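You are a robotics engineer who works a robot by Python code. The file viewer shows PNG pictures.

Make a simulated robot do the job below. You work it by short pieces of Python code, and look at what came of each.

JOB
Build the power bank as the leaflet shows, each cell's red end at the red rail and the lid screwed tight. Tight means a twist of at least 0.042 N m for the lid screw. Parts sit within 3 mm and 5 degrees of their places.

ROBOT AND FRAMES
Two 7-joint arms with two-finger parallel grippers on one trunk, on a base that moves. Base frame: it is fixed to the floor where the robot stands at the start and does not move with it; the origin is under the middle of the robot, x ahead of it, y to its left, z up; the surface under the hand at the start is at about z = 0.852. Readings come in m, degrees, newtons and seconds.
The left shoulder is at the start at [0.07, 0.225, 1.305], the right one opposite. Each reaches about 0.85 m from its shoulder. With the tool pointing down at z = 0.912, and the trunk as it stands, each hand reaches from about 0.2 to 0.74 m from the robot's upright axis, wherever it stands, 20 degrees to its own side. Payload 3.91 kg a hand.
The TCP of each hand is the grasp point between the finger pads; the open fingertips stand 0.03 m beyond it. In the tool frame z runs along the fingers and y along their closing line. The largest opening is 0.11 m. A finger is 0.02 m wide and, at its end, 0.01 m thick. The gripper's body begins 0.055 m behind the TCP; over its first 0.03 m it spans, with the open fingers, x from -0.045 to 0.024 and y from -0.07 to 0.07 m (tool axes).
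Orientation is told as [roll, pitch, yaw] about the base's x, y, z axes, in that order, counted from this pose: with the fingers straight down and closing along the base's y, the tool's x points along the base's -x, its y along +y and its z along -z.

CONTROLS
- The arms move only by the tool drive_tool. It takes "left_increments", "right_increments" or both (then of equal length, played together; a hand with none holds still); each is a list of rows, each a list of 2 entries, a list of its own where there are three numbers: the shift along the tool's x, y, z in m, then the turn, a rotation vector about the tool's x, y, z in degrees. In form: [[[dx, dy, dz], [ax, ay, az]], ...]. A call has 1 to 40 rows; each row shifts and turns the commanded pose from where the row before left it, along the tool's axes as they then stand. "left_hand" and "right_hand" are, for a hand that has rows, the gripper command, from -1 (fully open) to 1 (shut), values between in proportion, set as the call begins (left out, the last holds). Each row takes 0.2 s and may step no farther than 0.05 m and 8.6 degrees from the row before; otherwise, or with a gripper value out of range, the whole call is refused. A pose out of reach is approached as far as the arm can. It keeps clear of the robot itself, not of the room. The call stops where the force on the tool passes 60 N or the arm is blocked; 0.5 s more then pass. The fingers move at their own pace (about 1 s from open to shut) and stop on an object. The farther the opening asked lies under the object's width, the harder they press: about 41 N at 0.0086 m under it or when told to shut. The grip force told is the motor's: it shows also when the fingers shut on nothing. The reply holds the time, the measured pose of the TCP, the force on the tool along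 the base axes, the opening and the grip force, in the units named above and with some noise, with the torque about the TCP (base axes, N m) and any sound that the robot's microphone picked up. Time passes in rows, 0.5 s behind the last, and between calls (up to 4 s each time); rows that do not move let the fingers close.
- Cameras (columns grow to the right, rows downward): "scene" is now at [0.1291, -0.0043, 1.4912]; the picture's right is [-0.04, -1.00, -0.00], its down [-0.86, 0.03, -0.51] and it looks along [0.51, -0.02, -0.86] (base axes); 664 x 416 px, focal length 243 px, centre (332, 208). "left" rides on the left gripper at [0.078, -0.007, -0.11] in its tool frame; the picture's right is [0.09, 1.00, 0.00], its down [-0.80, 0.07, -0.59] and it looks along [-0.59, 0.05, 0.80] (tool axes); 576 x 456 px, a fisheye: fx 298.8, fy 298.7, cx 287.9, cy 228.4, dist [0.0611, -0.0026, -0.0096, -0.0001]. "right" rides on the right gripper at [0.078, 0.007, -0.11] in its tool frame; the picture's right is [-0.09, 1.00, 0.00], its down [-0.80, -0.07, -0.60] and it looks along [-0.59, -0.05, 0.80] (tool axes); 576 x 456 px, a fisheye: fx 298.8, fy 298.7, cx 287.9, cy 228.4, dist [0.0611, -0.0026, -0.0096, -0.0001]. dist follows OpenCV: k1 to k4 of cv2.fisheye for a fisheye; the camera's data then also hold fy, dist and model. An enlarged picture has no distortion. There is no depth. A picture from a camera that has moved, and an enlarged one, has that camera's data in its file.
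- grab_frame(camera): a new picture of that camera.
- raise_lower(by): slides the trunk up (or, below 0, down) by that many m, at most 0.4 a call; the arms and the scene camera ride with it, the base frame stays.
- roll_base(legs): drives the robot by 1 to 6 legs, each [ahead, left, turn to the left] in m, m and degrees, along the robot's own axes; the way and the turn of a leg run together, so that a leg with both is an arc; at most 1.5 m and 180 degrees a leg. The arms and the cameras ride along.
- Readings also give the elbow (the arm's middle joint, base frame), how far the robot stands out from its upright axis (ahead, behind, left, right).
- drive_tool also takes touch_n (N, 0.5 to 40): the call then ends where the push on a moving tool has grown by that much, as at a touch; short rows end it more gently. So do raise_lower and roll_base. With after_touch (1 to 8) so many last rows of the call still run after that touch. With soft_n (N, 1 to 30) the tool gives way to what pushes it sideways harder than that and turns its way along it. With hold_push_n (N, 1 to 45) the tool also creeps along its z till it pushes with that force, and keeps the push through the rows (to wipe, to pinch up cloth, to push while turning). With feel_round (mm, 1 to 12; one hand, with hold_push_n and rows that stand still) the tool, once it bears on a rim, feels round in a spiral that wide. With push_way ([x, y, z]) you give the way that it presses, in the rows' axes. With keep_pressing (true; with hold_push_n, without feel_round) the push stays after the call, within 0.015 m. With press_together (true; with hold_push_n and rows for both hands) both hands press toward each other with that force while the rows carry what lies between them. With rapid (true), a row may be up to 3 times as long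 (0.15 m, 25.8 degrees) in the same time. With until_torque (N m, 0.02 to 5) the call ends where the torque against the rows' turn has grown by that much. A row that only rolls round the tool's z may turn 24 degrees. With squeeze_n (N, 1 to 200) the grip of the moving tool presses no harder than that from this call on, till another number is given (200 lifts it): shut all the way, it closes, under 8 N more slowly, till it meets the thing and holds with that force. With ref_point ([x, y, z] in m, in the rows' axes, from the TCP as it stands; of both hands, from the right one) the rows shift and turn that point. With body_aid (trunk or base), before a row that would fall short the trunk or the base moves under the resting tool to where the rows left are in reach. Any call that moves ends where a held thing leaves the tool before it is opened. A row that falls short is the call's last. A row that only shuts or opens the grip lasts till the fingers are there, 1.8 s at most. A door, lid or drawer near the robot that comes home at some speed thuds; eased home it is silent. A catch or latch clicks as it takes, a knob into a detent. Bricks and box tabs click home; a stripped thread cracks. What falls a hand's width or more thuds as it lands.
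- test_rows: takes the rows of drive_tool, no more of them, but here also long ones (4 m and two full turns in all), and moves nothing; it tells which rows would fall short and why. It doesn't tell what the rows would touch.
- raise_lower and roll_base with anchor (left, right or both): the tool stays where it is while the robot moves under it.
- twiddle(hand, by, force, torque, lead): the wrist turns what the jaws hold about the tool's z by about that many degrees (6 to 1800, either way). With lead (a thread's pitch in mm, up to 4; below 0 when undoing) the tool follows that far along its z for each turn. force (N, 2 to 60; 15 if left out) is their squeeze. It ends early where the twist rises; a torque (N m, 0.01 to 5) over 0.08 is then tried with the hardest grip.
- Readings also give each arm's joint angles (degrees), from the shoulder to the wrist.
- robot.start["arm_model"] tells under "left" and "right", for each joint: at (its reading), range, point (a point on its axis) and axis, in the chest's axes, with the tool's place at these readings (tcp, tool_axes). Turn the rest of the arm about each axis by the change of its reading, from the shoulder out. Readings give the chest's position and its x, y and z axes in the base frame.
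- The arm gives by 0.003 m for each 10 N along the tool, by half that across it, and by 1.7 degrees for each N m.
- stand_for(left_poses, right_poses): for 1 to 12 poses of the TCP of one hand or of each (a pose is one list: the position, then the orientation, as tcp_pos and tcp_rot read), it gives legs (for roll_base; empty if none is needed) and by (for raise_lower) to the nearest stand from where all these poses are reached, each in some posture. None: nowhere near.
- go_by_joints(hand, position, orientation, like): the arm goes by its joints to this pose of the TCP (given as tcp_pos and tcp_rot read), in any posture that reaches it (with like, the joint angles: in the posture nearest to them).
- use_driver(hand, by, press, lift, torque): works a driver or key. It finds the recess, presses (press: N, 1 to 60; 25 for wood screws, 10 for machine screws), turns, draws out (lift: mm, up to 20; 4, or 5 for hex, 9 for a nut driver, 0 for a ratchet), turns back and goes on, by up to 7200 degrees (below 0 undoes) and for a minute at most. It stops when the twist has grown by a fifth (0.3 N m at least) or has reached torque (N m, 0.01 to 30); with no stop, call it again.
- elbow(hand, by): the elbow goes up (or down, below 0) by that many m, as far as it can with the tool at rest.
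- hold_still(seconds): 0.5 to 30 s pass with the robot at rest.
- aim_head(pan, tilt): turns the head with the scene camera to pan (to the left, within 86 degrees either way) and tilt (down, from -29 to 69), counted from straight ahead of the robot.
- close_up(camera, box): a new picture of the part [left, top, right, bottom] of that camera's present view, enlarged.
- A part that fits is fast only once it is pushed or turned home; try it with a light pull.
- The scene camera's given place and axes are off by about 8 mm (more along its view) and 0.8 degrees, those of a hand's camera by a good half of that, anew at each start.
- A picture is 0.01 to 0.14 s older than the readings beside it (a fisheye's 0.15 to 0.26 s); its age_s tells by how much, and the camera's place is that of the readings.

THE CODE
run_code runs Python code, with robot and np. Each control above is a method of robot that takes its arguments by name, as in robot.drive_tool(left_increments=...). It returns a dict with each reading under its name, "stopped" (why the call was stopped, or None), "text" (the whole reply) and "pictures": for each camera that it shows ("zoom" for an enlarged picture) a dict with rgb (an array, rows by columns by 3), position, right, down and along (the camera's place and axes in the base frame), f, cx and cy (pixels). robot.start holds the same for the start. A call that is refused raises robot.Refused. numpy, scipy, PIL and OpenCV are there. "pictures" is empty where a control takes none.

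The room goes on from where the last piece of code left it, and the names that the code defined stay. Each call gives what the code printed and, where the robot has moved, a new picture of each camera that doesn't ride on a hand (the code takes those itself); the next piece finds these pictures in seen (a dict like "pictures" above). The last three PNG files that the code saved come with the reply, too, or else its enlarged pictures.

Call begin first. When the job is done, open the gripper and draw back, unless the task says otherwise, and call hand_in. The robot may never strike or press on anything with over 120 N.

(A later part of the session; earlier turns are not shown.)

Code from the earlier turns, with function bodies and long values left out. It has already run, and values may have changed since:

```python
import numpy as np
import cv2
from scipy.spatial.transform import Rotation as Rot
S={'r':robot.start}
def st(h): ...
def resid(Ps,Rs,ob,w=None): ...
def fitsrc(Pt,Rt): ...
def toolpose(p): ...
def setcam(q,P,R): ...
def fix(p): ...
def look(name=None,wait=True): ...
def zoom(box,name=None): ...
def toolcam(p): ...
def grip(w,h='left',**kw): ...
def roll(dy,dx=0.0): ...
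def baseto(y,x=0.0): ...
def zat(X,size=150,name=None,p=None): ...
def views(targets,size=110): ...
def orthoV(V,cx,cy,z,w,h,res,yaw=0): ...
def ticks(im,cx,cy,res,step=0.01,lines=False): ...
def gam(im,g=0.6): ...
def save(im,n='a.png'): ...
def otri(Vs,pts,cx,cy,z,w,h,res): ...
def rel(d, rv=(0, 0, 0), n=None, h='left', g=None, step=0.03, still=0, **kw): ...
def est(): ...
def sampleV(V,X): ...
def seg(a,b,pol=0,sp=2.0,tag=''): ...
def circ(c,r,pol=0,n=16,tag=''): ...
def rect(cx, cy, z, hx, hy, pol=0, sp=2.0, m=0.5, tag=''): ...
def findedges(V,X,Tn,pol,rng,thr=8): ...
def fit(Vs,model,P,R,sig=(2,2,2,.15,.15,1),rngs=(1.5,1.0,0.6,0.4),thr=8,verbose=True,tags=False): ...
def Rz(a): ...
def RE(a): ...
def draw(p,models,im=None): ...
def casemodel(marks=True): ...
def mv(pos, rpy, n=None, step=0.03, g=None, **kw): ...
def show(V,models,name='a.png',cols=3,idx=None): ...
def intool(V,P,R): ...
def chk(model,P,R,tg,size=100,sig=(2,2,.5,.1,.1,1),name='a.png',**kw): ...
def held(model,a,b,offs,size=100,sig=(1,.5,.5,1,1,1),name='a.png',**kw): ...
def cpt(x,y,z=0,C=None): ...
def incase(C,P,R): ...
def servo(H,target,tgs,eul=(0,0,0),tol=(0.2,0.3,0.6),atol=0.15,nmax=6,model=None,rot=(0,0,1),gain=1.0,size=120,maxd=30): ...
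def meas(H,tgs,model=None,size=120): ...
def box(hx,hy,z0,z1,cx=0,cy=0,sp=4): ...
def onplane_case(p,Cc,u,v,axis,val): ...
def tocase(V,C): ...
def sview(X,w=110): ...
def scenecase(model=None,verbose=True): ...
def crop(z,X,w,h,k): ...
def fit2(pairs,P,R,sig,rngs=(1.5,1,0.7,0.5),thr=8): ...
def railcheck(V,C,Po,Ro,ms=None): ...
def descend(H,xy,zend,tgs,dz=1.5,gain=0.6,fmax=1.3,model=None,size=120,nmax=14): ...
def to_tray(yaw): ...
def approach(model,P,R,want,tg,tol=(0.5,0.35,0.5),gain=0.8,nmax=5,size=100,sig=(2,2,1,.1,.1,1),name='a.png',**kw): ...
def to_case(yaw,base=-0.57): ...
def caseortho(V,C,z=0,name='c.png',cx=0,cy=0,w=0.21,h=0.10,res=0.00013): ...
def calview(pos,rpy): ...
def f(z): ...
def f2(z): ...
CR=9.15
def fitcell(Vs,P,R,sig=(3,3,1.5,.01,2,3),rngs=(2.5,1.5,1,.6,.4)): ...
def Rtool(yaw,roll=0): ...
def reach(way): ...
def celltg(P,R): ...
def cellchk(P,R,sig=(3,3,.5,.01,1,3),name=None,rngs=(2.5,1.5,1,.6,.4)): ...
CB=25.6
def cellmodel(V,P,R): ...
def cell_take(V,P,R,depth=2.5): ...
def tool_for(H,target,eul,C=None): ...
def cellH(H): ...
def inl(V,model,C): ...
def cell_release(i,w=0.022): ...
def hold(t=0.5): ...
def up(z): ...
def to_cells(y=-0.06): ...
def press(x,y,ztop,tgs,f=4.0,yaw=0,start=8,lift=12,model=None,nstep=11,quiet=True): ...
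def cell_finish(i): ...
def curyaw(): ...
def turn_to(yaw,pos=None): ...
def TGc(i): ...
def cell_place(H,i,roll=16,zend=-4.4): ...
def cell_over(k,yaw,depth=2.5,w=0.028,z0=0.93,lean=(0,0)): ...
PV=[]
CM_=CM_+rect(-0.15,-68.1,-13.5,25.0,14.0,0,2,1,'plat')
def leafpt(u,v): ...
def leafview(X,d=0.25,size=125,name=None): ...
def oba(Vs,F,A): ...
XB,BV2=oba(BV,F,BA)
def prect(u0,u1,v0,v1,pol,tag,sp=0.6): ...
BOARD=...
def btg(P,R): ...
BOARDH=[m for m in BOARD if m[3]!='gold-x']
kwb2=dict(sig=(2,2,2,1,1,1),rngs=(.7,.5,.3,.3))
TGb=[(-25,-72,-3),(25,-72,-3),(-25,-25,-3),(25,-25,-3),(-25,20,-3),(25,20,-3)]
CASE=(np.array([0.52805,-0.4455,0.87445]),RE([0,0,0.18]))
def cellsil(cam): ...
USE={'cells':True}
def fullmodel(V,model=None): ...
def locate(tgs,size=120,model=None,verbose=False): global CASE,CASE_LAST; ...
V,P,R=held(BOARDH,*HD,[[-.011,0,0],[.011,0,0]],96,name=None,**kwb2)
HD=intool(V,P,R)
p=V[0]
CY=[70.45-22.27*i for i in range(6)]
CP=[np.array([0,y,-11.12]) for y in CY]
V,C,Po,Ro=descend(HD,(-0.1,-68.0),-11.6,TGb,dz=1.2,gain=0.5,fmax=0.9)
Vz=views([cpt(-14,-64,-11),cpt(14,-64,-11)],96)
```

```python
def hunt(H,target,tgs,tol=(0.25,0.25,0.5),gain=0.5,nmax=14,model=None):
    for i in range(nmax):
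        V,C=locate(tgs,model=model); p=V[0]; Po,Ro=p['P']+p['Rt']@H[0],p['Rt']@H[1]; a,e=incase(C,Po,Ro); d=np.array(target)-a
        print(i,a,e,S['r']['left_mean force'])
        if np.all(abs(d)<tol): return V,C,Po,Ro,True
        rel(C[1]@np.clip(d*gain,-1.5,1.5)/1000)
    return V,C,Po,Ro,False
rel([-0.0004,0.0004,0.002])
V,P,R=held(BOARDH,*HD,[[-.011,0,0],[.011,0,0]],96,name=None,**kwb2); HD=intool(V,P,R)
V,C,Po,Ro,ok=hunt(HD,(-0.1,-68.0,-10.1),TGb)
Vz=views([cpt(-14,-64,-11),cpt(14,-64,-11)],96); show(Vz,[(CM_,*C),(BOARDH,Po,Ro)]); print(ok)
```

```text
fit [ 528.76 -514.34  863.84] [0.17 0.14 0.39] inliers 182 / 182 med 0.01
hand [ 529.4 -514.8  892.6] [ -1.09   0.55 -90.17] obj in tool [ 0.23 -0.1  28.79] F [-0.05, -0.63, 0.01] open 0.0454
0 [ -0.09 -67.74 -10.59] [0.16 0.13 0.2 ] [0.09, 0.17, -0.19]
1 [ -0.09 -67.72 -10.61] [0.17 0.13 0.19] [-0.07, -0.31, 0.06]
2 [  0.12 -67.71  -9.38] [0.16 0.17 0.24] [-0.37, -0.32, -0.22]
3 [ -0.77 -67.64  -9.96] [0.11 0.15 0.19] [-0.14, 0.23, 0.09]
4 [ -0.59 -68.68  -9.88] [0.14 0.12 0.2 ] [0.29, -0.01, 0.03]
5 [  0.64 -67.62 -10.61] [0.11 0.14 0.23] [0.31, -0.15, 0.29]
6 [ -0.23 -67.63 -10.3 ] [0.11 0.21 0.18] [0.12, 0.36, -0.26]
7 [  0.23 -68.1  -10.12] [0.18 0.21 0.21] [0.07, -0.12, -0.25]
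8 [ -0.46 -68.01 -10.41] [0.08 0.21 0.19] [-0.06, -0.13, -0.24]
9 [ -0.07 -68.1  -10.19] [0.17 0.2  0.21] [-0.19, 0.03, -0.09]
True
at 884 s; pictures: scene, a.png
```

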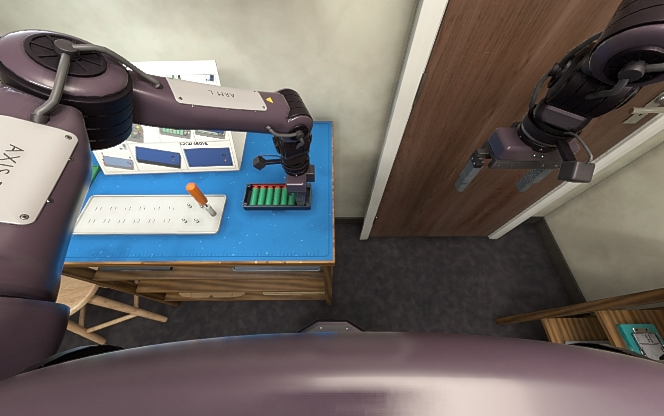

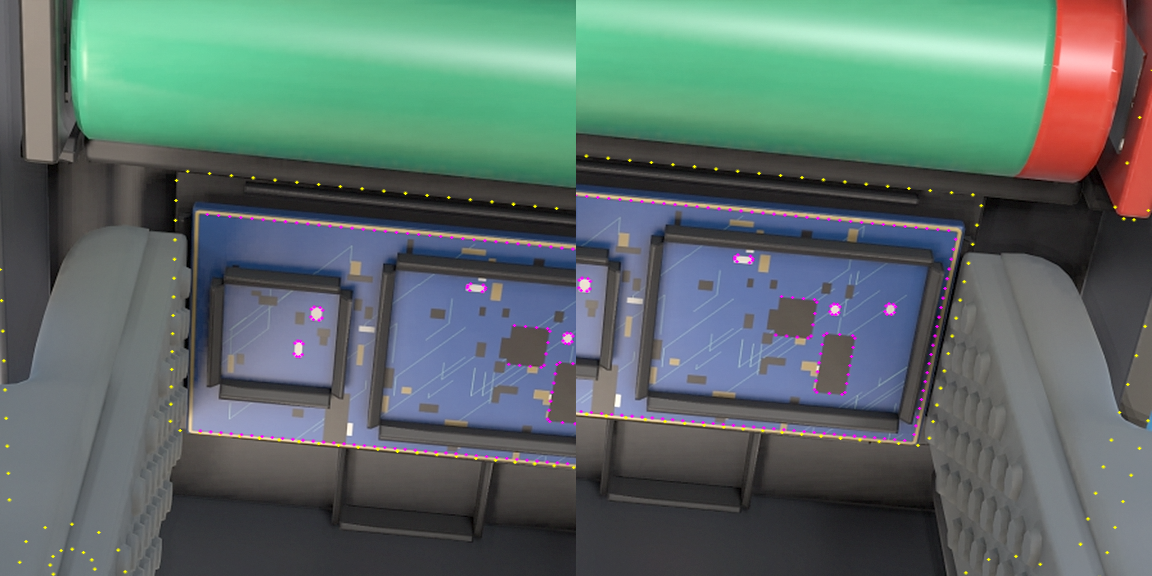

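```python
grip(0.050); st('left')
rel([0,0,0.016],n=4)
V,C=locate(TGb,verbose=True)
Vz=views([cpt(-14,-66,-11),cpt(14,-66,-11)],96)
P,R=fit([Vz],BOARD,cpt(-0.1,-68.1,-11.8,C),C[1],sig=(2,2,2,3,3,1),rngs=(1,.7,.5,.3),tags=True); print(incase(C,P,R))
show(Vz,[(CM_,*C),(BOARD,P,R)])
```

```text
left t 884.4 pos [0.529, -0.5128, 0.8935] rot [-1.1, 0.5, -90.1] F [-0.2, 0.2, -0.3] T [0.01, -0.02, -0.02] open 0.0507 grip 0.1 stopped None
case [ 528.67 -446.06  874.94] [-0.02  0.    0.2 ] inliers 295 [291, 293, 295, 290, 139, 292]
fit [ 529.   -514.16  862.97] [ 0.4  -0.23  0.35] inliers 204 / 204 med 0.012
{'d+x': (0.01, 11), 'd+y': (0.01, 7), 'd-x': (0.01, 7), 'd-y': (-0.03, 7), 'gold+x': (-0.0, 22), 'gold+y': (-0.01, 44), 'gold-x': (0.01, 22), 'gold-y': (0.0, 44), 'w+x': (0.05, 10), 'w+y': (0.04, 10), 'w-x': (0.0, 10), 'w-y': (-0.05, 10)}
(array([  0.09, -68.1 , -11.99]), array([ 0.42, -0.23,  0.14]))
at 886 s; pictures: scene, a.png
```

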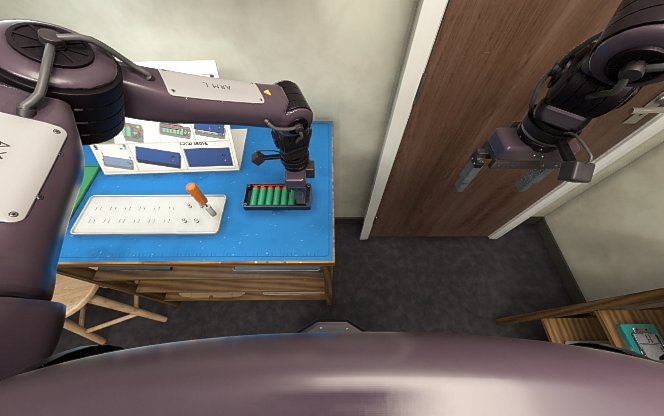

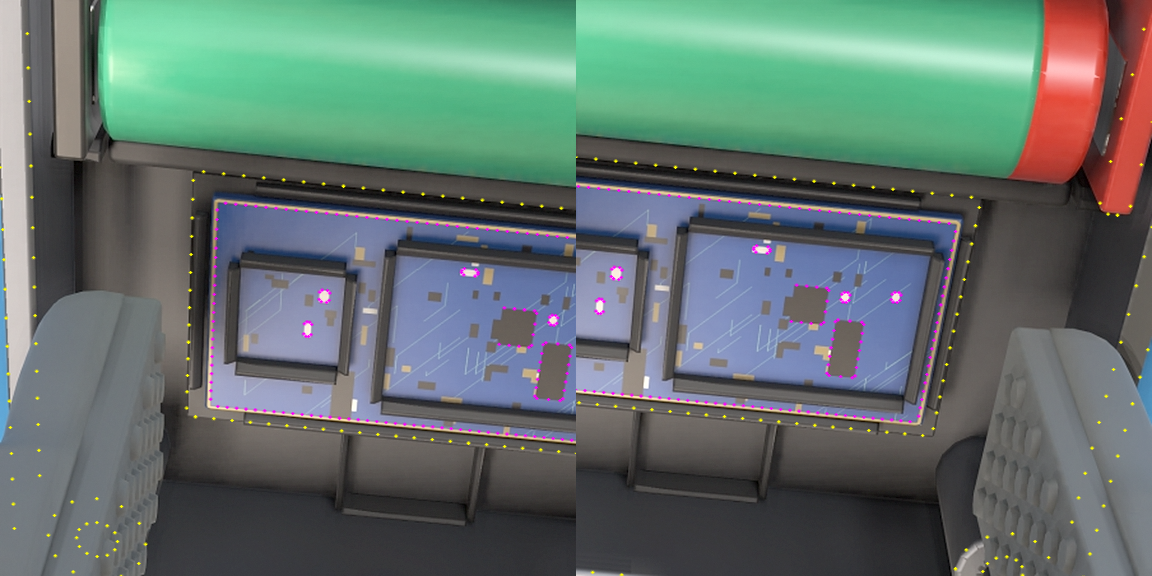

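```python
def moved(model,P,R): return [(P+R@m[0],R@m[1],m[2],'B'+m[3]) for m in model]
grip(0.0,squeeze_n=10)
press(-1,-68.1,-10.0,TGb,f=7,yaw=-90,start=12,lift=20);
```

```text
0 obj [ -2.61 -66.96   1.88] [ -0.19  -0.07 -89.87] case dev [-0.5 -0.1  0.4] F [0.04, 0.04, 0.36]
1 obj [ -2.28 -67.03  -0.14] [ -0.14  -0.04 -89.86] case dev [ 0.5 -0.2  0.7] F [-0.59, -0.04, -0.17]
2 obj [ -0.88 -68.29  -1.9 ] [ -0.14  -0.1  -89.88] case dev [-0.4  0.5  0.4] F [0.1, 0.05, -0.08]
3 obj [ -0.76 -68.43  -3.87] [ -0.17  -0.14 -89.88] case dev [ 0.7  0.2 -0.7] F [0.18, 0.02, -0.32]
4 obj [ -1.36 -67.91  -5.85] [ -0.15  -0.14 -89.86] case dev [-0.1  0.1 -0.2] F [-0.08, 0.04, 0.35]
  >> heard: snap
[(897.5, 0.14), (897.0, -0.08), (896.3, -0.08), (895.9, -0.23), (894.5, 0.92), (894.5, 4.71), (894.5, 6.22), (894.5, 7.88)]
pressed at [ -1.64 -68.66 -10.22] F [-1.76, -1.07, 9.02]
at 905 s; pictures: scene, 3441_zoom.png, 3442_zoom.png, 3443_zoom.png
```

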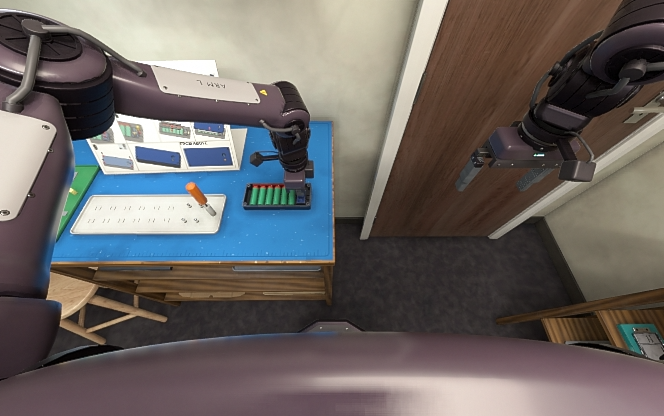

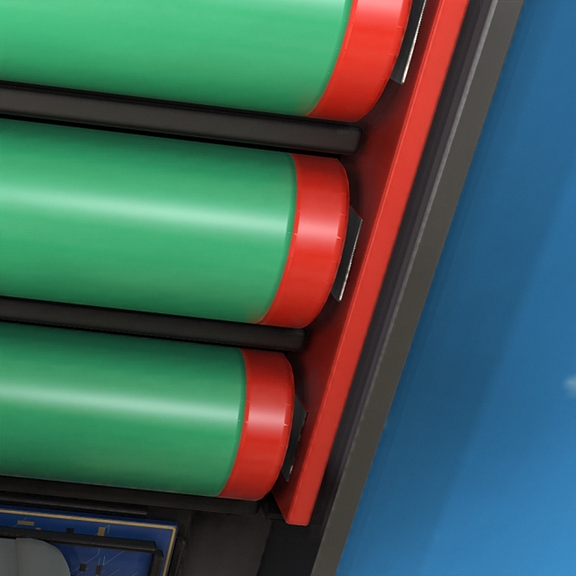

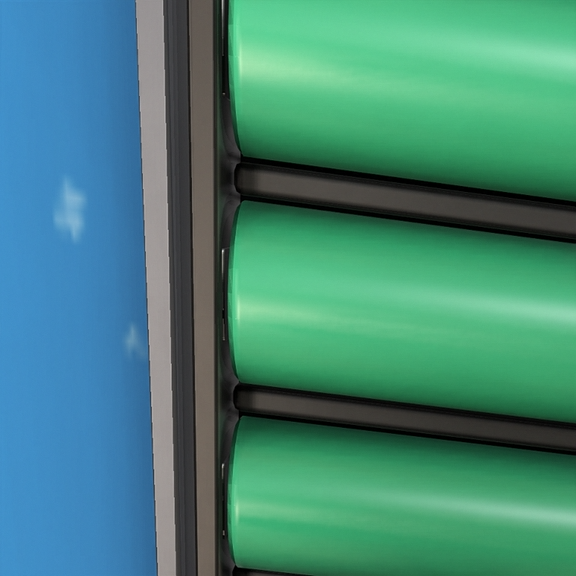

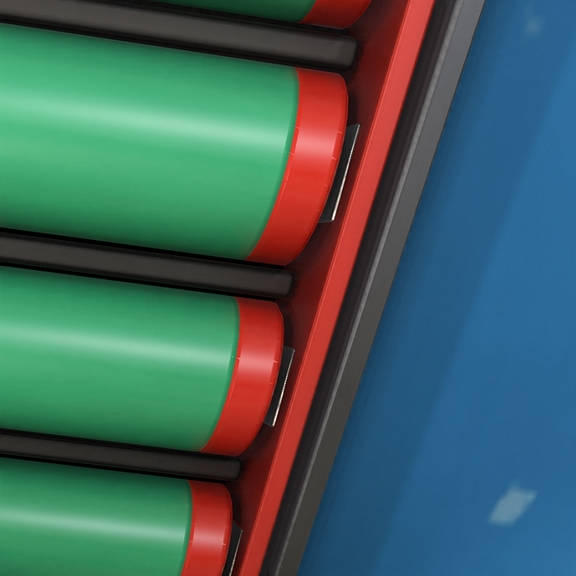

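```python
grip(0.07)
mv(cpt(0,-68,55),[0,0,-45]); mv(cpt(25,-66,50),[0,0,0])
V,C=locate([(-20,-72,-5),(20,-72,-5),(-20,-25,-5),(20,-25,-5),(-20,20,-5),(20,20,-5)],110,verbose=True)
P,R=fit([V],BOARD,cpt(0,-68.1,-11.9,C),C[1],sig=(2,2,2,.5,.5,1),rngs=(1,.7,.5,.3)); print(incase(C,P,R))
BP=C[1].T@(P-C[0]); BRr=Rz(incase(C,P,R)[1][2])
Vb=tocase(V,(P,R)); save(ticks(gam(orthoV(Vb,0,-0.008,0,0.05,0.06,0.00007)),0,-0.008,0.00007,0.005),'c.png'); print(Vb[0]['position'])
to_tray(0)
YT=[[0.422,0.178,0.862],[0.556,0.167,0.862]]
YV=[]
for pos,yaw in(([0.47,0.18,0.94],0),([0.43,0.20,0.935],-60),([0.42,0.14,0.935],-120)):
    turn_to(yaw,pos) if abs(yaw-curyaw())>30 else mv(pos,[0,0,yaw]); YV.append(views(YT[:1],96))
YA=(0.422,0.178,0.863,0.05,0.05,0.0001)
save(np.hstack([ticks(gam(orthoV(V,*YA)),YA[0],YA[1],YA[5]) for V in YV]),'a.png')
```

```text
case [ 526.99 -445.46  874.16] [0.02 0.05 0.19] inliers 293 [235, 293, 234, 293, 173, 235]
fit [ 527.22 -513.58  861.85] [-0.02 -0.14  0.24] inliers 204 / 204 med 0.013
(array([  0.01, -68.13, -12.29]), array([-0.04, -0.19,  0.05]))
[-0.0554 -0.0098  0.1769]
base [-0.0064, -0.0156, -0.5] None
at 926 s; pictures: scene, c.png, a.png
```

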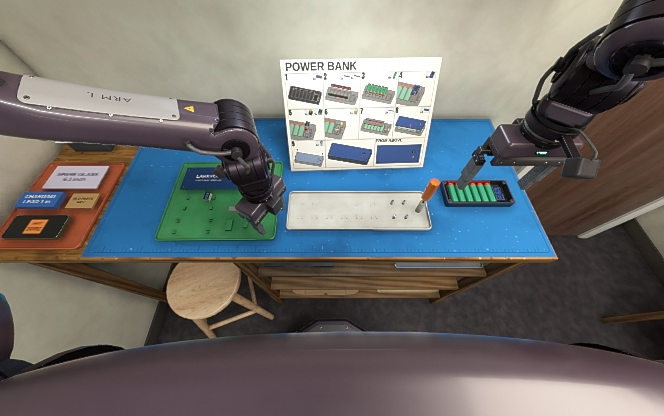

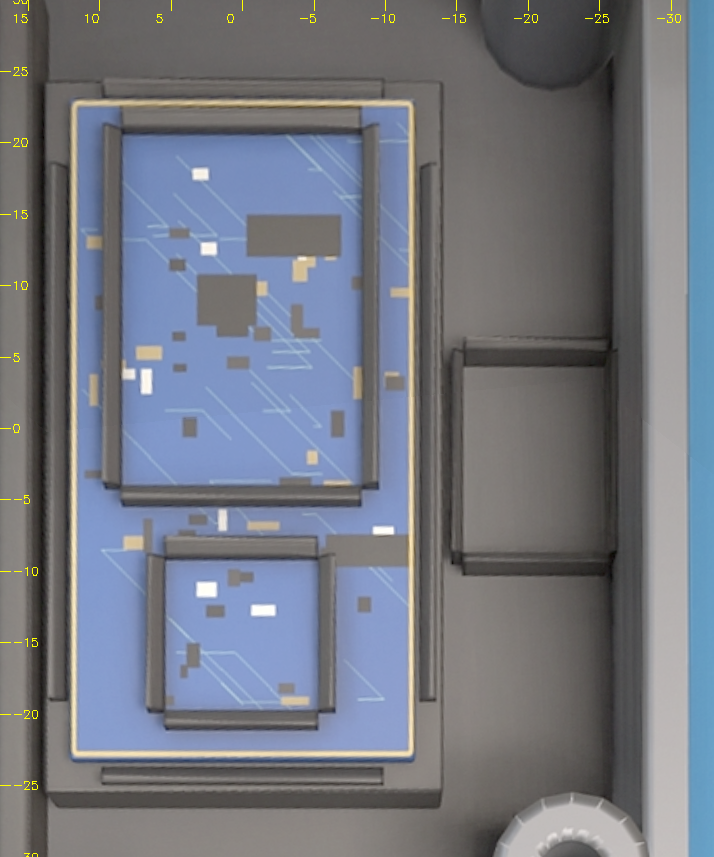

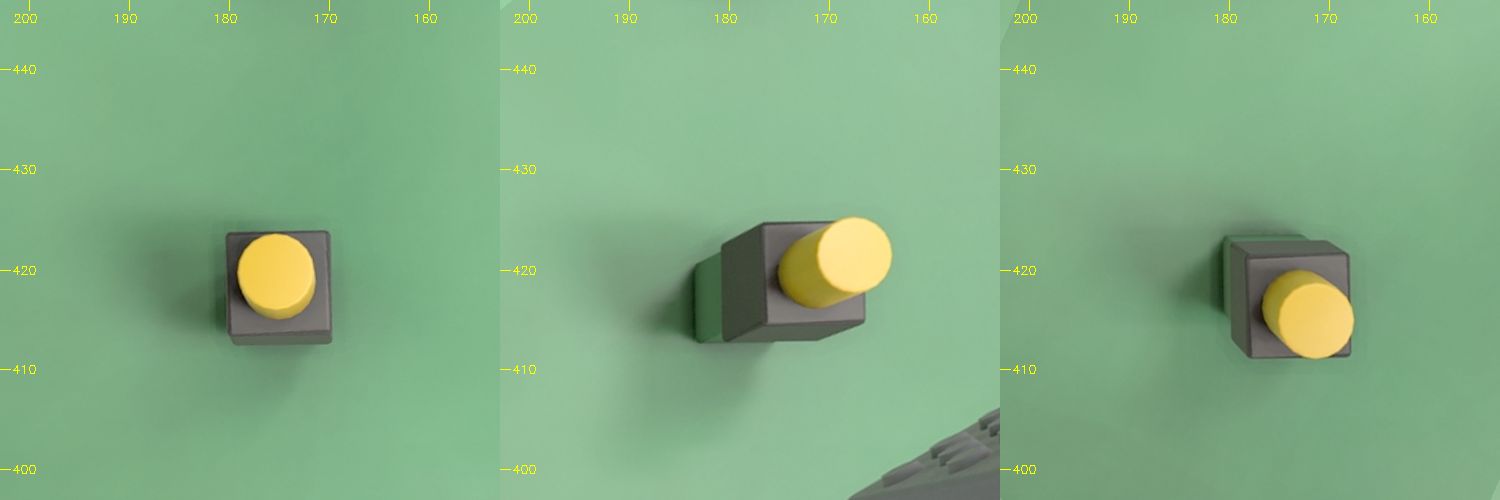

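```python
CM_=CM_+moved(BOARD,np.array([0.0,-68.12,-12.1])/1000,Rz(0.05))
F=dict(FL=[(227,232),(264,223),(247,255)],FR=[(330,231),None,(350,253)],NL=[(229,335),(264,324),(249,358)],NR=[(332,333),(365,323),(351,356)],cap=[(276,272),(354,255),(316,320)],bNL=[(231,345),(222,341),None],bFL=[None,(222,244),(231,241)])
XU,YV2=oba(YV,F,YA)
```

```text
FL [422.67 179.79 870.37] 0.11
FR [422.86 169.89 870.11] 0.02
NL [412.84 179.64 870.26] 0.06
NR [413.01 169.76 869.99] 0.09
cap [417.83 174.83 877.55] 0.05
bNL [412.76 179.94 861.99] 0.06
bFL [422.74 179.72 861.4 ] 0.07
at 926 s; pictures: none, as the robot has not moved
```

```python
BTN=rect(0,0,0,4.95,4.95,0,0.7,0.8,'top')+circ([0,0,7.4],3.45,1,20,'cap')
PU=np.array([0.41785,0.17478,0.87018]); RU=Rz(0.9)
fit(YV2,BTN,PU,RU,sig=(1,1,1,.2,.2,2),rngs=(.7,.5,.3),tags=True)
BTN=BTN+seg([-4.95,-4,-8],[-4.95,4,-8],0,0.7,'bot')
grip(0.02)
turn_to(0.9,[0.42,0.175,0.95]); mv(PU+[0,0,0.040],[0,0,0.9],step=0.01)
kwu=dict(sig=(2,2,.5,.1,.1,2),rngs=(1.5,1,.7,.5,.3))
V,P,R=chk(BTN,PU,RU,[PU],96,tags=True,**kwu)
V,P,R=approach(BTN,PU,RU,(0,0,25.6),[PU],tol=(0.8,0.45,0.7),gain=0.6,nmax=6,size=96,**kwu)
```

```text
fit [417.86 174.85 870.49] [-0.01 -0.    1.11] inliers 130 / 204 med 0.092
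{'cap': (-0.02, 60), 'top+x': (0.0, 33), 'top+y': (0.08, 35), 'top-x': (0.15, 34), 'top-y': (-0.06, 27)}
fit [418.46 175.09 870.24] [ 0.   -0.    0.76] inliers 48 / 80 med 0.068
{'bot': (0.31, 9), 'cap': (-0.0, 19), 'top+x': (-0.0, 3), 'top+y': (-0.08, 12), 'top-x': (0.04, 5), 'top-y': (-0.07, 12)}
hand [418.5 174.  909.9] [ 0.09 -0.08  0.79] obj in tool [ 0.05  1.01 39.65] F [0.26, 0.05, 0.23] open 0.0202
hand [418.5 174.1 910. ] [ 0.09 -0.09  0.8 ] obj in tool [ 0.16  0.97 39.76] F [0.2, -0.57, -0.03] open 0.0202
    obj [418.4 175.1 870.2] [ 0.   -0.    0.78]
hand [417.5 174.3 896.7] [ 0.14 -0.07  0.82] obj in tool [-1.05  1.13 26.44] F [0.16, 0.01, -0.11] open 0.0202
    obj [418.6 175.5 870.2] [-0.    0.    0.86]
hand [418.2 176.  896.5] [ 0.13 -0.11  0.86] obj in tool [-1.37 -0.25 26.18] F [-0.23, 0.29, 0.07] open 0.0202
    obj [419.6 175.8 870.3] [-0.    0.    1.16]
hand [418.9 174.9 895.4] [ 0.11 -0.14  0.77] obj in tool [-0.07  0.16 25.14] F [0.23, 0.11, -0.11] open 0.0202
    obj [419.  175.1 870.3] [0.   0.   1.15]
at 941 s; pictures: scene, a.png
```

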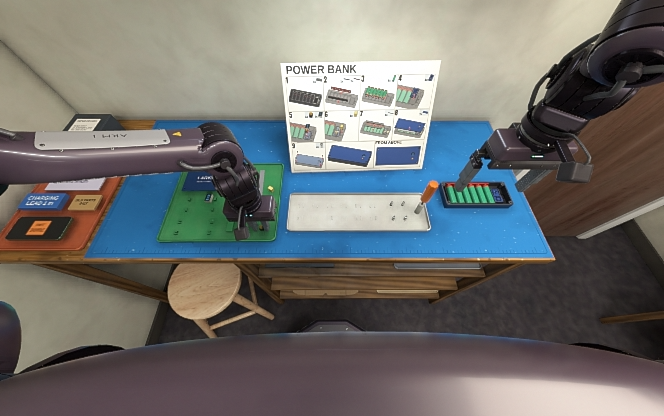

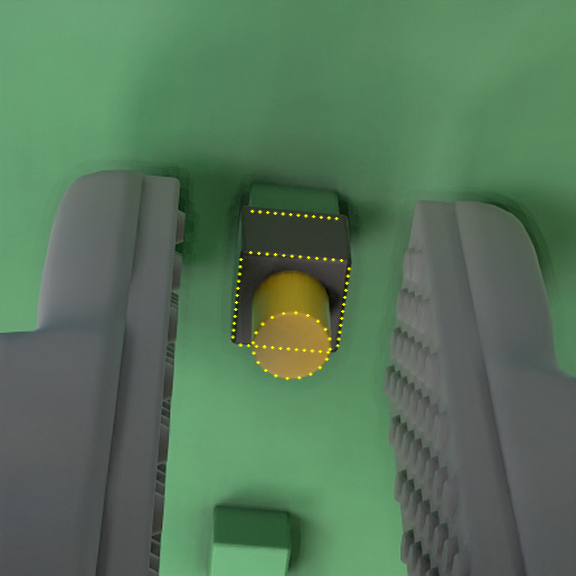

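```python
BTN=[m for m in rect(0,0,0,5,5,0,0.7,0.8,'top') if m[3]!='top+x']+circ([0,0,7.4],3.47,0,20,'cap')+seg([-5,-4,-8.5],[-5,4,-8.5],0,0.7,'bot')
grip(0.0,squeeze_n=10); st('left')
V,P,R=chk(BTN,P,R,[PU],96,name=None,sig=(1,1,.3,.1,.1,2),rngs=(1,.7,.5,.3)); HU=intool(V,P,R)
rel([0,0,0.005],n=3); rel([0,0,0.03],n=4)
kwh=dict(sig=(1,1,.2,.1,.1,1),rngs=(.7,.5,.3))
V,P,R=held(BTN,*HU,[[0,0,0]],96,tags=True,**kwh); HU=intool(V,P,R)
to_case(0,-0.60)
BTX=-14.45
Pt,Rt=tool_for(HU,(BTX,-68.12,14),(0,0,0)); mv(Pt+[0,0,0.06],Rt); mv(Pt,Rt,step=0.012)
V,P,R=held(BTN,*HU,[[0,0,0]],96,name=None,tags=True,**kwh); HU=intool(V,P,R)
TGu=[(-20,-72,-8),(20,-72,-8),(-20,-28,-5),(20,-28,-5),(-20,15,-5)]
V,C,Po,Ro=servo(HU,(BTX,-68.12,9),TGu,rot=(1,1,1),gain=0.7,tol=(0.5,0.5,2.5),atol=0.4,nmax=4,size=110)
show(V,[(S['model'],*C),(BTN,Po,Ro)],idx=[1,2,3],name='b.png'); print(S['inl'])
```

```text
left t 942.6 pos [0.4192, 0.1762, 0.8969] rot [-0.3, 0.1, 0.7] F [0.4, -0.1, 0.2] T [-0.04, 0.02, 0.01] open 0.0094 grip 12.5 stopped None
fit [418.96 175.89 870.27] [-0.    0.    1.41] inliers 23 / 71 med 0.066
hand [419.  176.8 896.5] [-0.26  0.1   0.78] obj in tool [-0.04 -0.79 26.23] F [0.08, -0.04, 0.06] open 0.0094
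fit [419.04 175.96 904.39] [-0.1   0.03  1.44] inliers 48 / 71 med 0.082
{'bot': (0.14, 12), 'cap': (-0.04, 17), 'top+y': (0.01, 12), 'top-x': (0.01, 8), 'top-y': (0.03, 7)}
hand [419.  176.  930.5] [-0.36  0.14  0.78] obj in tool [-0.11  0.15 26.16] F [0.04, -0.08, 0.21] open 0.0094
base [-0.0001, -0.6004, -0.6] None
fit [ 513.63 -513.66  889.42] [ 0.17  0.11 -0.2 ] inliers 54 / 71 med 0.048
{'bot': (0.02, 10), 'cap': (0.0, 19), 'top+y': (0.0, 13), 'top-x': (-0.03, 13), 'top-y': (-0.01, 12)}
hand [ 513.7 -513.8  915.7] [-0.09  0.21 -0.83] obj in tool [ 0.    0.19 26.26] F [-0.04, 0.19, 0.12] open 0.0094
0 obj [-15.07 -68.8   15.34] [ 0.16  0.07 -0.36] case dev [ 0.1  0.6 -0.5] F [0.32, 0.16, -0.06]
1 obj [-14.95 -69.    11.39] [0.19 0.14 0.11] case dev [0.4 0.5 0.2] F [-0.29, -0.45, 0.12]
2 obj [-15.84 -68.86   8.58] [0.17 0.14 0.11] case dev [-0.3  0.1 -0.3] F [-0.04, 0.3, 0.01]
3 obj [-14.69 -68.15   9.5 ] [0.19 0.08 0.13] case dev [-0.1  0.2  0.4] F [0.07, 0.3, -0.8]
289
at 962 s; pictures: scene, a.png, b.png
```

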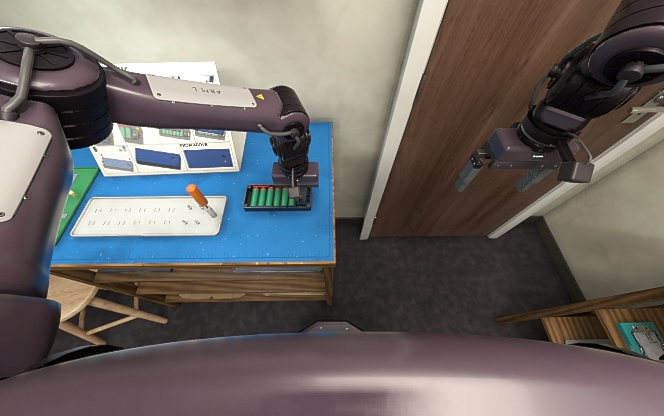

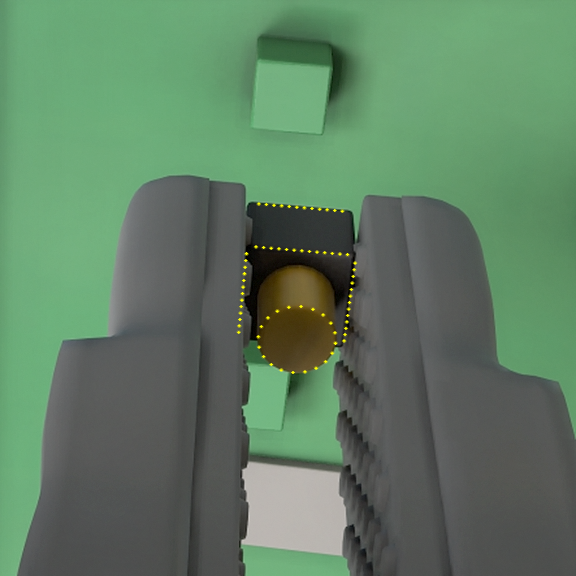

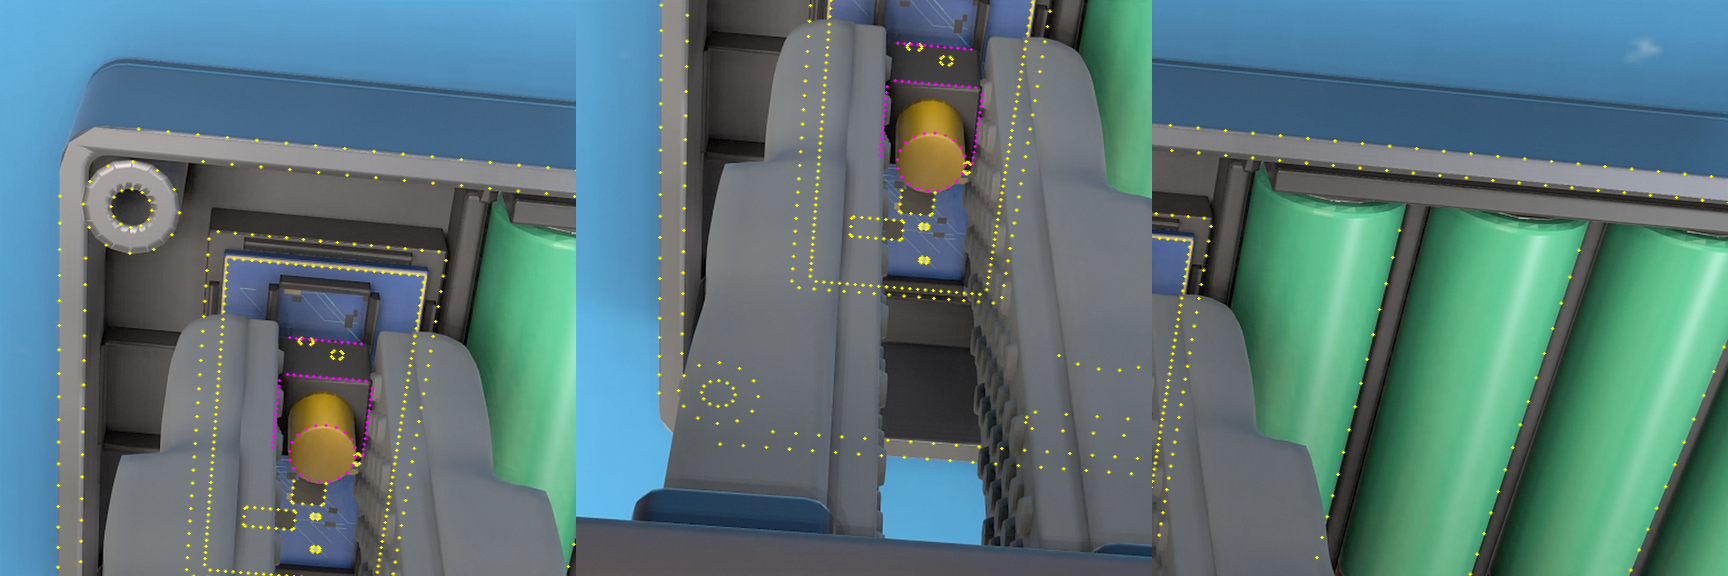

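```python
V,C,Po,Ro=descend(HU,(BTX,-68.12),0.0,TGu,dz=2.2,gain=0.55,fmax=0.9,size=110)
V,C,Po,Ro,ok=hunt(HU,(BTX,-68.12,-0.6),TGu,tol=(0.25,0.25,0.6))
V,C,Po,Ro=descend(HU,(BTX,-68.12),-3.9,TGu,dz=1.3,gain=0.3,fmax=0.9,size=110)
Vz=views([cpt(BTX,-68,-6)],96); save(cv2.resize(draw(Vz[1],[(BTN,Po,Ro)]),None,fx=1.6,fy=1.6,interpolation=cv2.INTER_CUBIC),'a.png')
```

```text
0 obj [-14.58 -67.98   9.48] [0.19 0.07 0.15] case dev [-0.2  0.1  0.4] F [-0.23, -0.21, -0.06]
1 obj [-15.37 -67.97   7.09] [0.2  0.11 0.13] case dev [-0.2 -0.2  0.7] F [-0.21, -0.2, 0.29]
2 obj [-14.07 -68.44   5.83] [0.17 0.08 0.12] case dev [0.5 0.2 0.1] F [0.22, 0.18, -0.16]
3 obj [-14.81 -68.38   4.15] [0.18 0.15 0.11] case dev [-0.4  0.8 -0.4] F [-0.15, 0.15, 0.17]
4 obj [-14.82 -68.5    1.54] [0.15 0.14 0.08] case dev [ 0.5  0.4 -0. ] F [0.21, -0.13, 0.28]
5 obj [-13.6  -68.5   -0.38] [0.21 0.11 0.12] case dev [-0.   0.2  0. ] F [0.08, -0.1, 0.09]
0 [-13.51 -68.44  -0.38] [0.26 0.07 0.15] [0.23, 0.17, 0.24]
1 [-13.5  -68.44  -0.4 ] [0.26 0.07 0.15] [-0.25, 0.05, -0.32]
2 [-14.26 -67.35  -0.69] [0.2  0.12 0.12] [-0.3, -0.03, -0.15]
3 [-14.2  -67.32  -0.64] [0.24 0.09 0.13] [0.36, 0.06, 0.15]
4 [-15.03 -68.29  -1.14] [0.15 0.11 0.08] [-0.27, -0.18, 0.06]
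5 [-14.76 -68.2   -0.65] [0.16 0.1  0.11] [-0.02, 0.07, 0.03]
6 [-14.29 -67.07  -0.06] [0.19 0.06 0.12] [0.24, 0.41, -0.12]
7 [-14.21 -68.14  -0.73] [0.18 0.13 0.1 ] [0.02, 0.25, -0.14]
0 obj [-14.2  -67.99  -0.67] [0.19 0.13 0.1 ] case dev [ 0.2 -0.2 -0.3] F [0.1, -0.1, 0.31]
1 obj [-14.17 -69.04  -2.4 ] [0.21 0.12 0.09] case dev [-0.4  0.1  0.6] F [0.32, -0.25, -0.1]
2 obj [-14.3  -68.93  -3.52] [0.2  0.06 0.12] case dev [-0.   0.  -0.3] F [0.09, -0.63, 0.18]
at 978 s; pictures: scene, a.png
```

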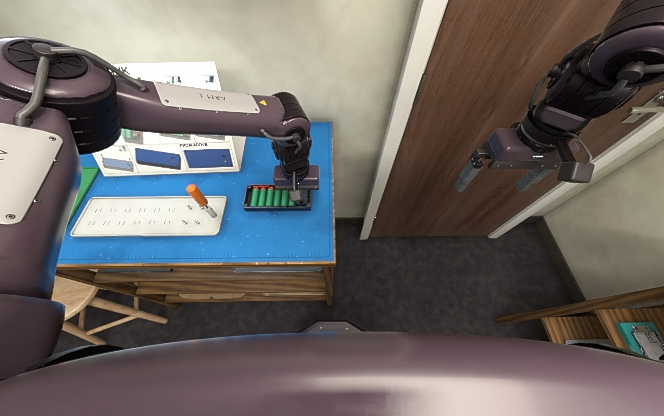

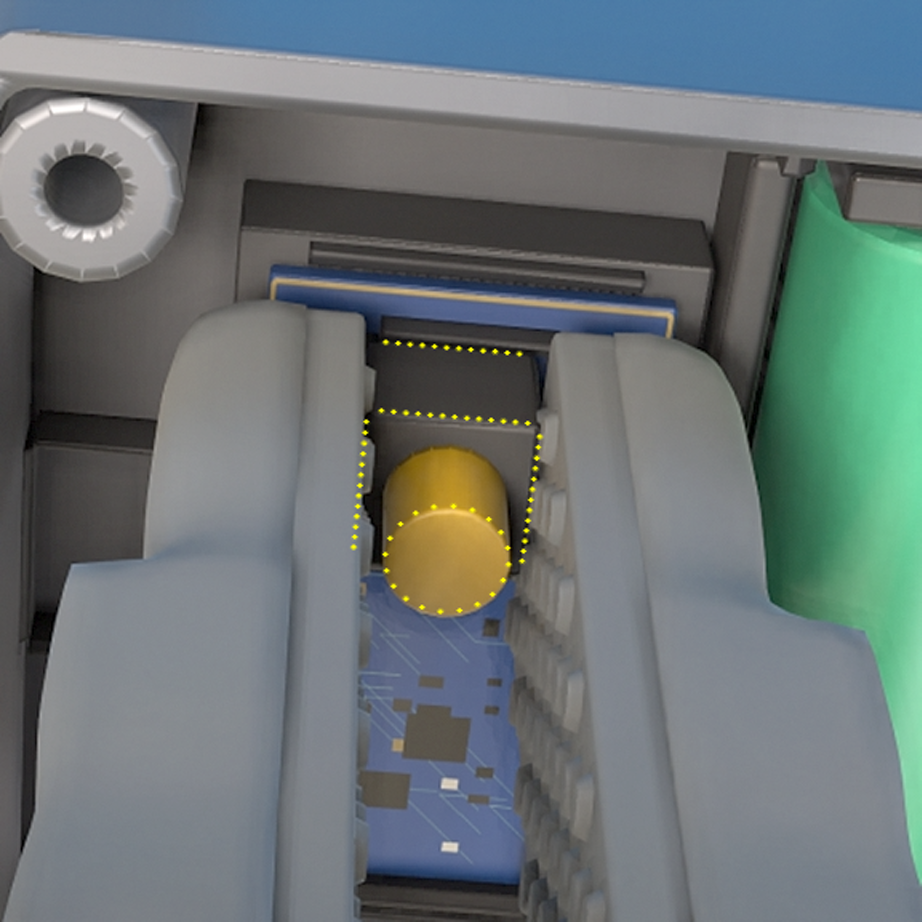

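```python
V,P,R=held(BTN,*HU,[[0,0,0]],96,name=None,tags=True,sig=(.1,.3,1,.1,.1,1),rngs=(.7,.5,.3))
V,C,Po,Ro,ok=hunt(HU,(BTX,-68.12,-3.4),TGu,tol=(0.3,0.3,0.6),nmax=6)
def pushdown(H,tgs,f,n=8,dz=0.8,model=None):
    for i in range(n):
        rel([0,0,-dz/1000]); V,C=locate(tgs,model=model); p=V[0]; Po,Ro=p['P']+p['Rt']@H[0],p['Rt']@H[1]; F=S['r']['left_mean force']
        print(i,*incase(C,Po,Ro),F)
        if F[2]>f: break
    return V,C,Po,Ro
V,C,Po,Ro=pushdown(HU,TGu,1.2,n=4)
Vz=views([cpt(BTX,-68,-6)],96); save(cv2.resize(draw(Vz[1],[(BTN,Po,Ro)]),None,fx=1.6,fy=1.6,interpolation=cv2.INTER_CUBIC),'a.png')
```

```text
fit [ 514.39 -513.94  870.85] [0.12 0.1  0.3 ] inliers 55 / 71 med 0.039
{'bot': (0.01, 12), 'cap': (-0.04, 20), 'top+y': (0.0, 13), 'top-x': (-0.03, 13), 'top-y': (-0.01, 10)}
hand [ 514.5 -514.1  897. ] [-0.14  0.2  -0.27] obj in tool [ 0.01  0.24 26.19] F [0.04, 0.06, -0.27] open 0.0094
0 [-14.29 -68.95  -3.46] [0.19 0.04 0.12] [0.19, -0.17, 0.05]
1 [-15.21 -68.06  -3.73] [0.21 0.06 0.12] [-0.07, -0.2, 1.11]
2 [-15.1  -67.87  -3.54] [0.25 0.09 0.15] [-0.21, -0.13, 0.12]
3 [-13.77 -67.82  -2.93] [0.25 0.08 0.13] [0.17, 0.28, -0.05]
4 [-14.84 -68.92  -3.53] [0.21 0.11 0.12] [-0.26, -0.05, -0.04]
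5 [-14.62 -67.84  -3.3 ] [0.26 0.05 0.16] [0.43, -0.16, -0.13]
0 [-14.38 -67.84  -3.83] [0.25 0.07 0.14] [0.49, 0.45, 0.32]
1 [-14.41 -67.87  -3.8 ] [0.24 0.07 0.15] [0.57, 0.12, 0.37]
2 [-13.85 -67.75  -5.68] [0.27 0.   0.15] [1.53, 0.08, -0.13]
3 [-14.   -67.81  -5.86] [ 0.22 -0.05  0.15] [2.13, -0.19, 1.09]
at 989 s; pictures: scene, a.png
```

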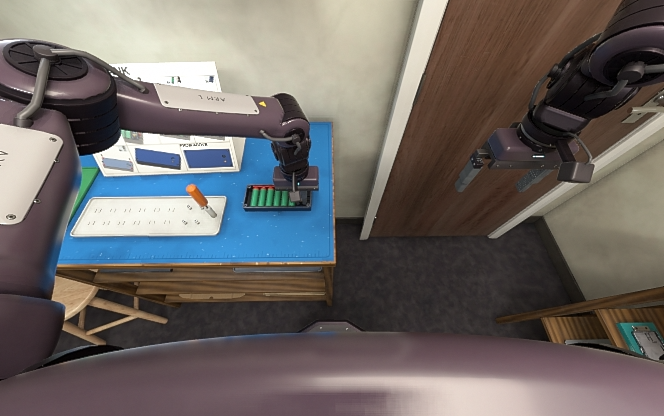

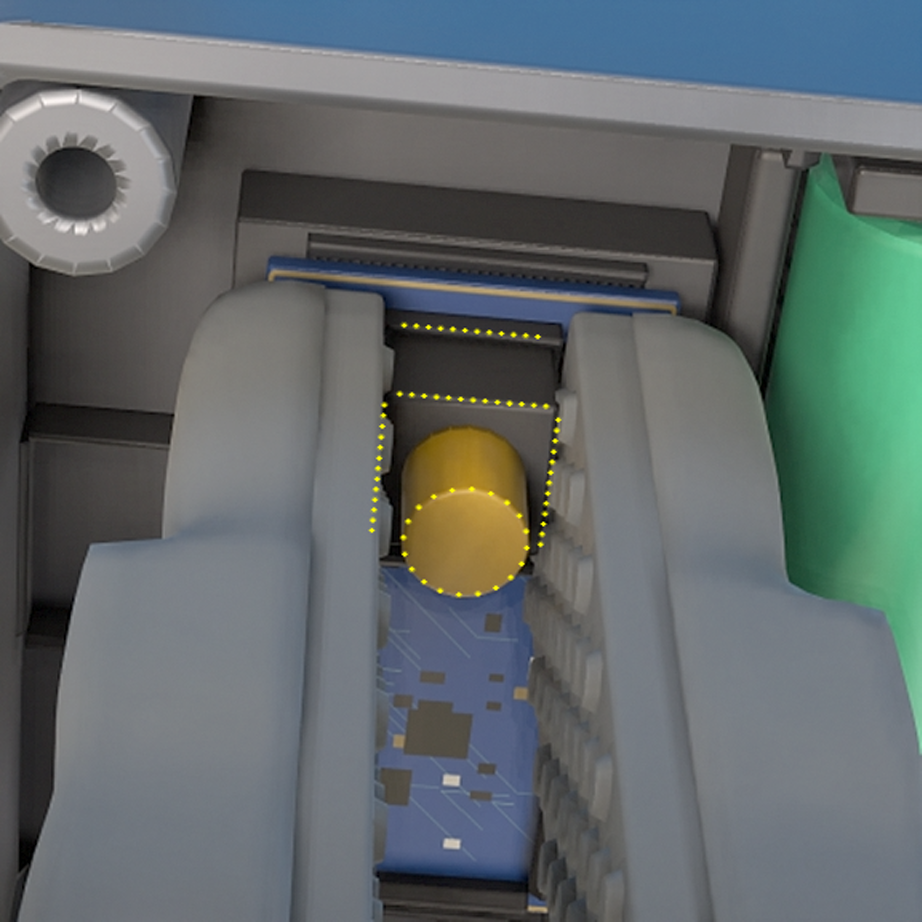

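```python
grip(0.0,squeeze_n=20)
rel([0.0005,-0.0002,0])
V,C,Po,Ro=pushdown(HU,TGu,5.5,n=6)
```

```text
>> heard: snap
0 [-13.3  -67.89  -5.65] [ 0.34 -0.2   0.23] [2.62, 0.41, 4.58]
1 [-13.29 -67.89  -5.68] [ 0.34 -0.19  0.26] [1.94, 0.7, 6.67]
at 992 s; pictures: scene, 3809_zoom.png, 3810_zoom.png, 3811_zoom.png
```

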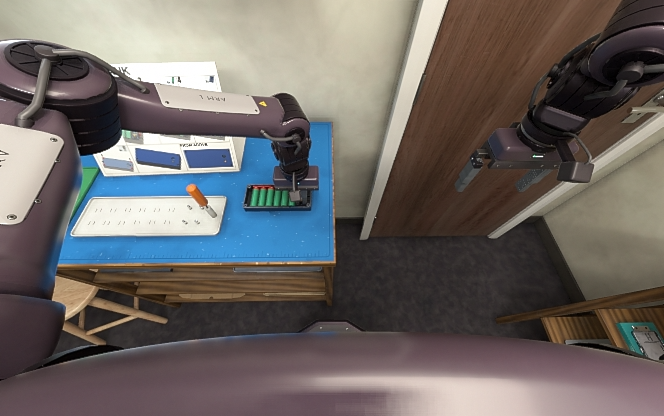

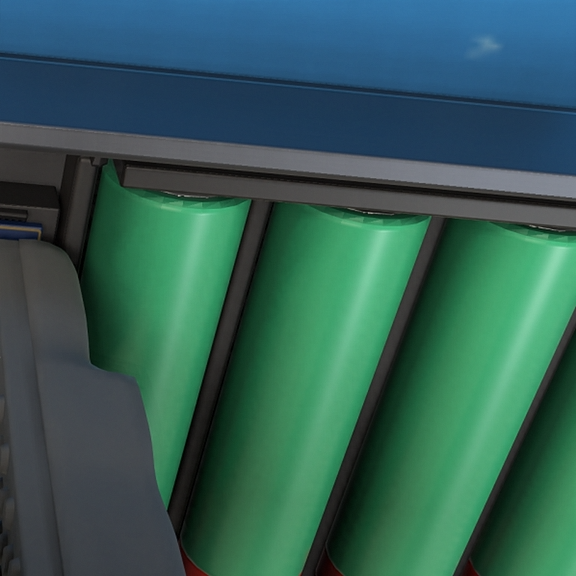

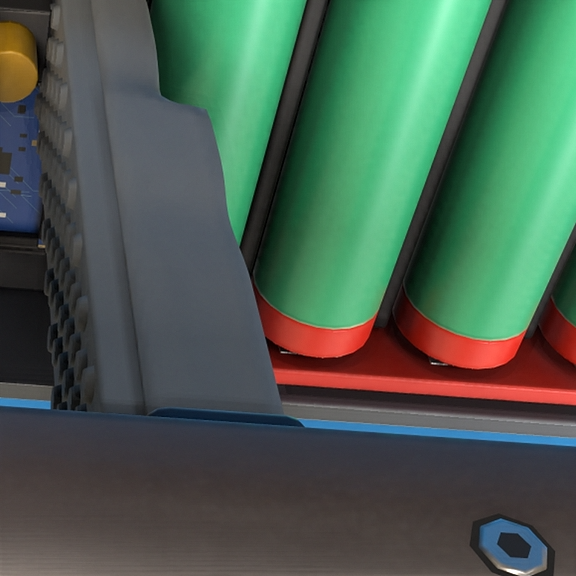

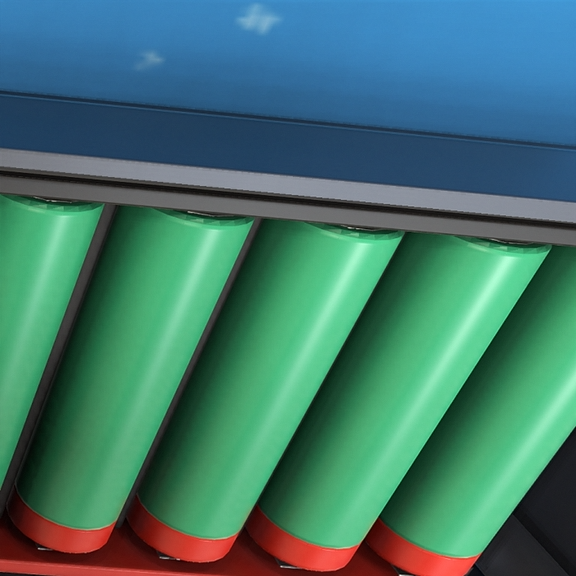

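```python
rel([0.0003,0,0.002]); hold(); print(S['r']['left_mean force'])
grip(0.014); rel([0,0,0.025],n=5)
V,C=locate(TGu,110,verbose=True)
P,R=fit([V],BTN,cpt(BTX,-68.12,-3.8,C),C[1],sig=(.3,.5,2,.1,.1,1),rngs=(1,.7,.5,.3),tags=True); print(incase(C,P,R))
show(V,[(BTN,P,R)],idx=[1],name='b.png')
to_tray(0)
PG=(XB['gFL']+XB['gFR']+XB['gNL']+XB['gNR'])/4; RG=Rz(-3.4)
BVg=[tocase(V,(PG,RG)) for V in BV2]
save(np.hstack([ticks(gam(orthoV(V,0,0,0,0.028,0.036,0.00007)),0,0,0.00007,0.005) for V in BVg]),'a.png'); print(PG)
```

```text
[2.56, 0.42, 2.3]
case [ 527.31 -444.81  874.06] [-0.05  0.1  -0.1 ] inliers 165 [101, 162, 104, 165, 91, 82]
fit [ 512.72 -512.37  870.59] [-0.05  0.11 -0.11] inliers 38 / 71 med 0.044
{'bot': (0.04, 11), 'cap': (-0.04, 9), 'top+y': (-0.2, 2), 'top-x': (0.01, 11), 'top-y': (0.04, 9)}
(array([-14.46, -67.58,  -3.55]), array([-0.  ,  0.  , -0.01]))
base [0.0038, 0.0022, -0.7] None
[0.52   0.3459 0.8665]
at 1003 s; pictures: scene, b.png, a.png
```

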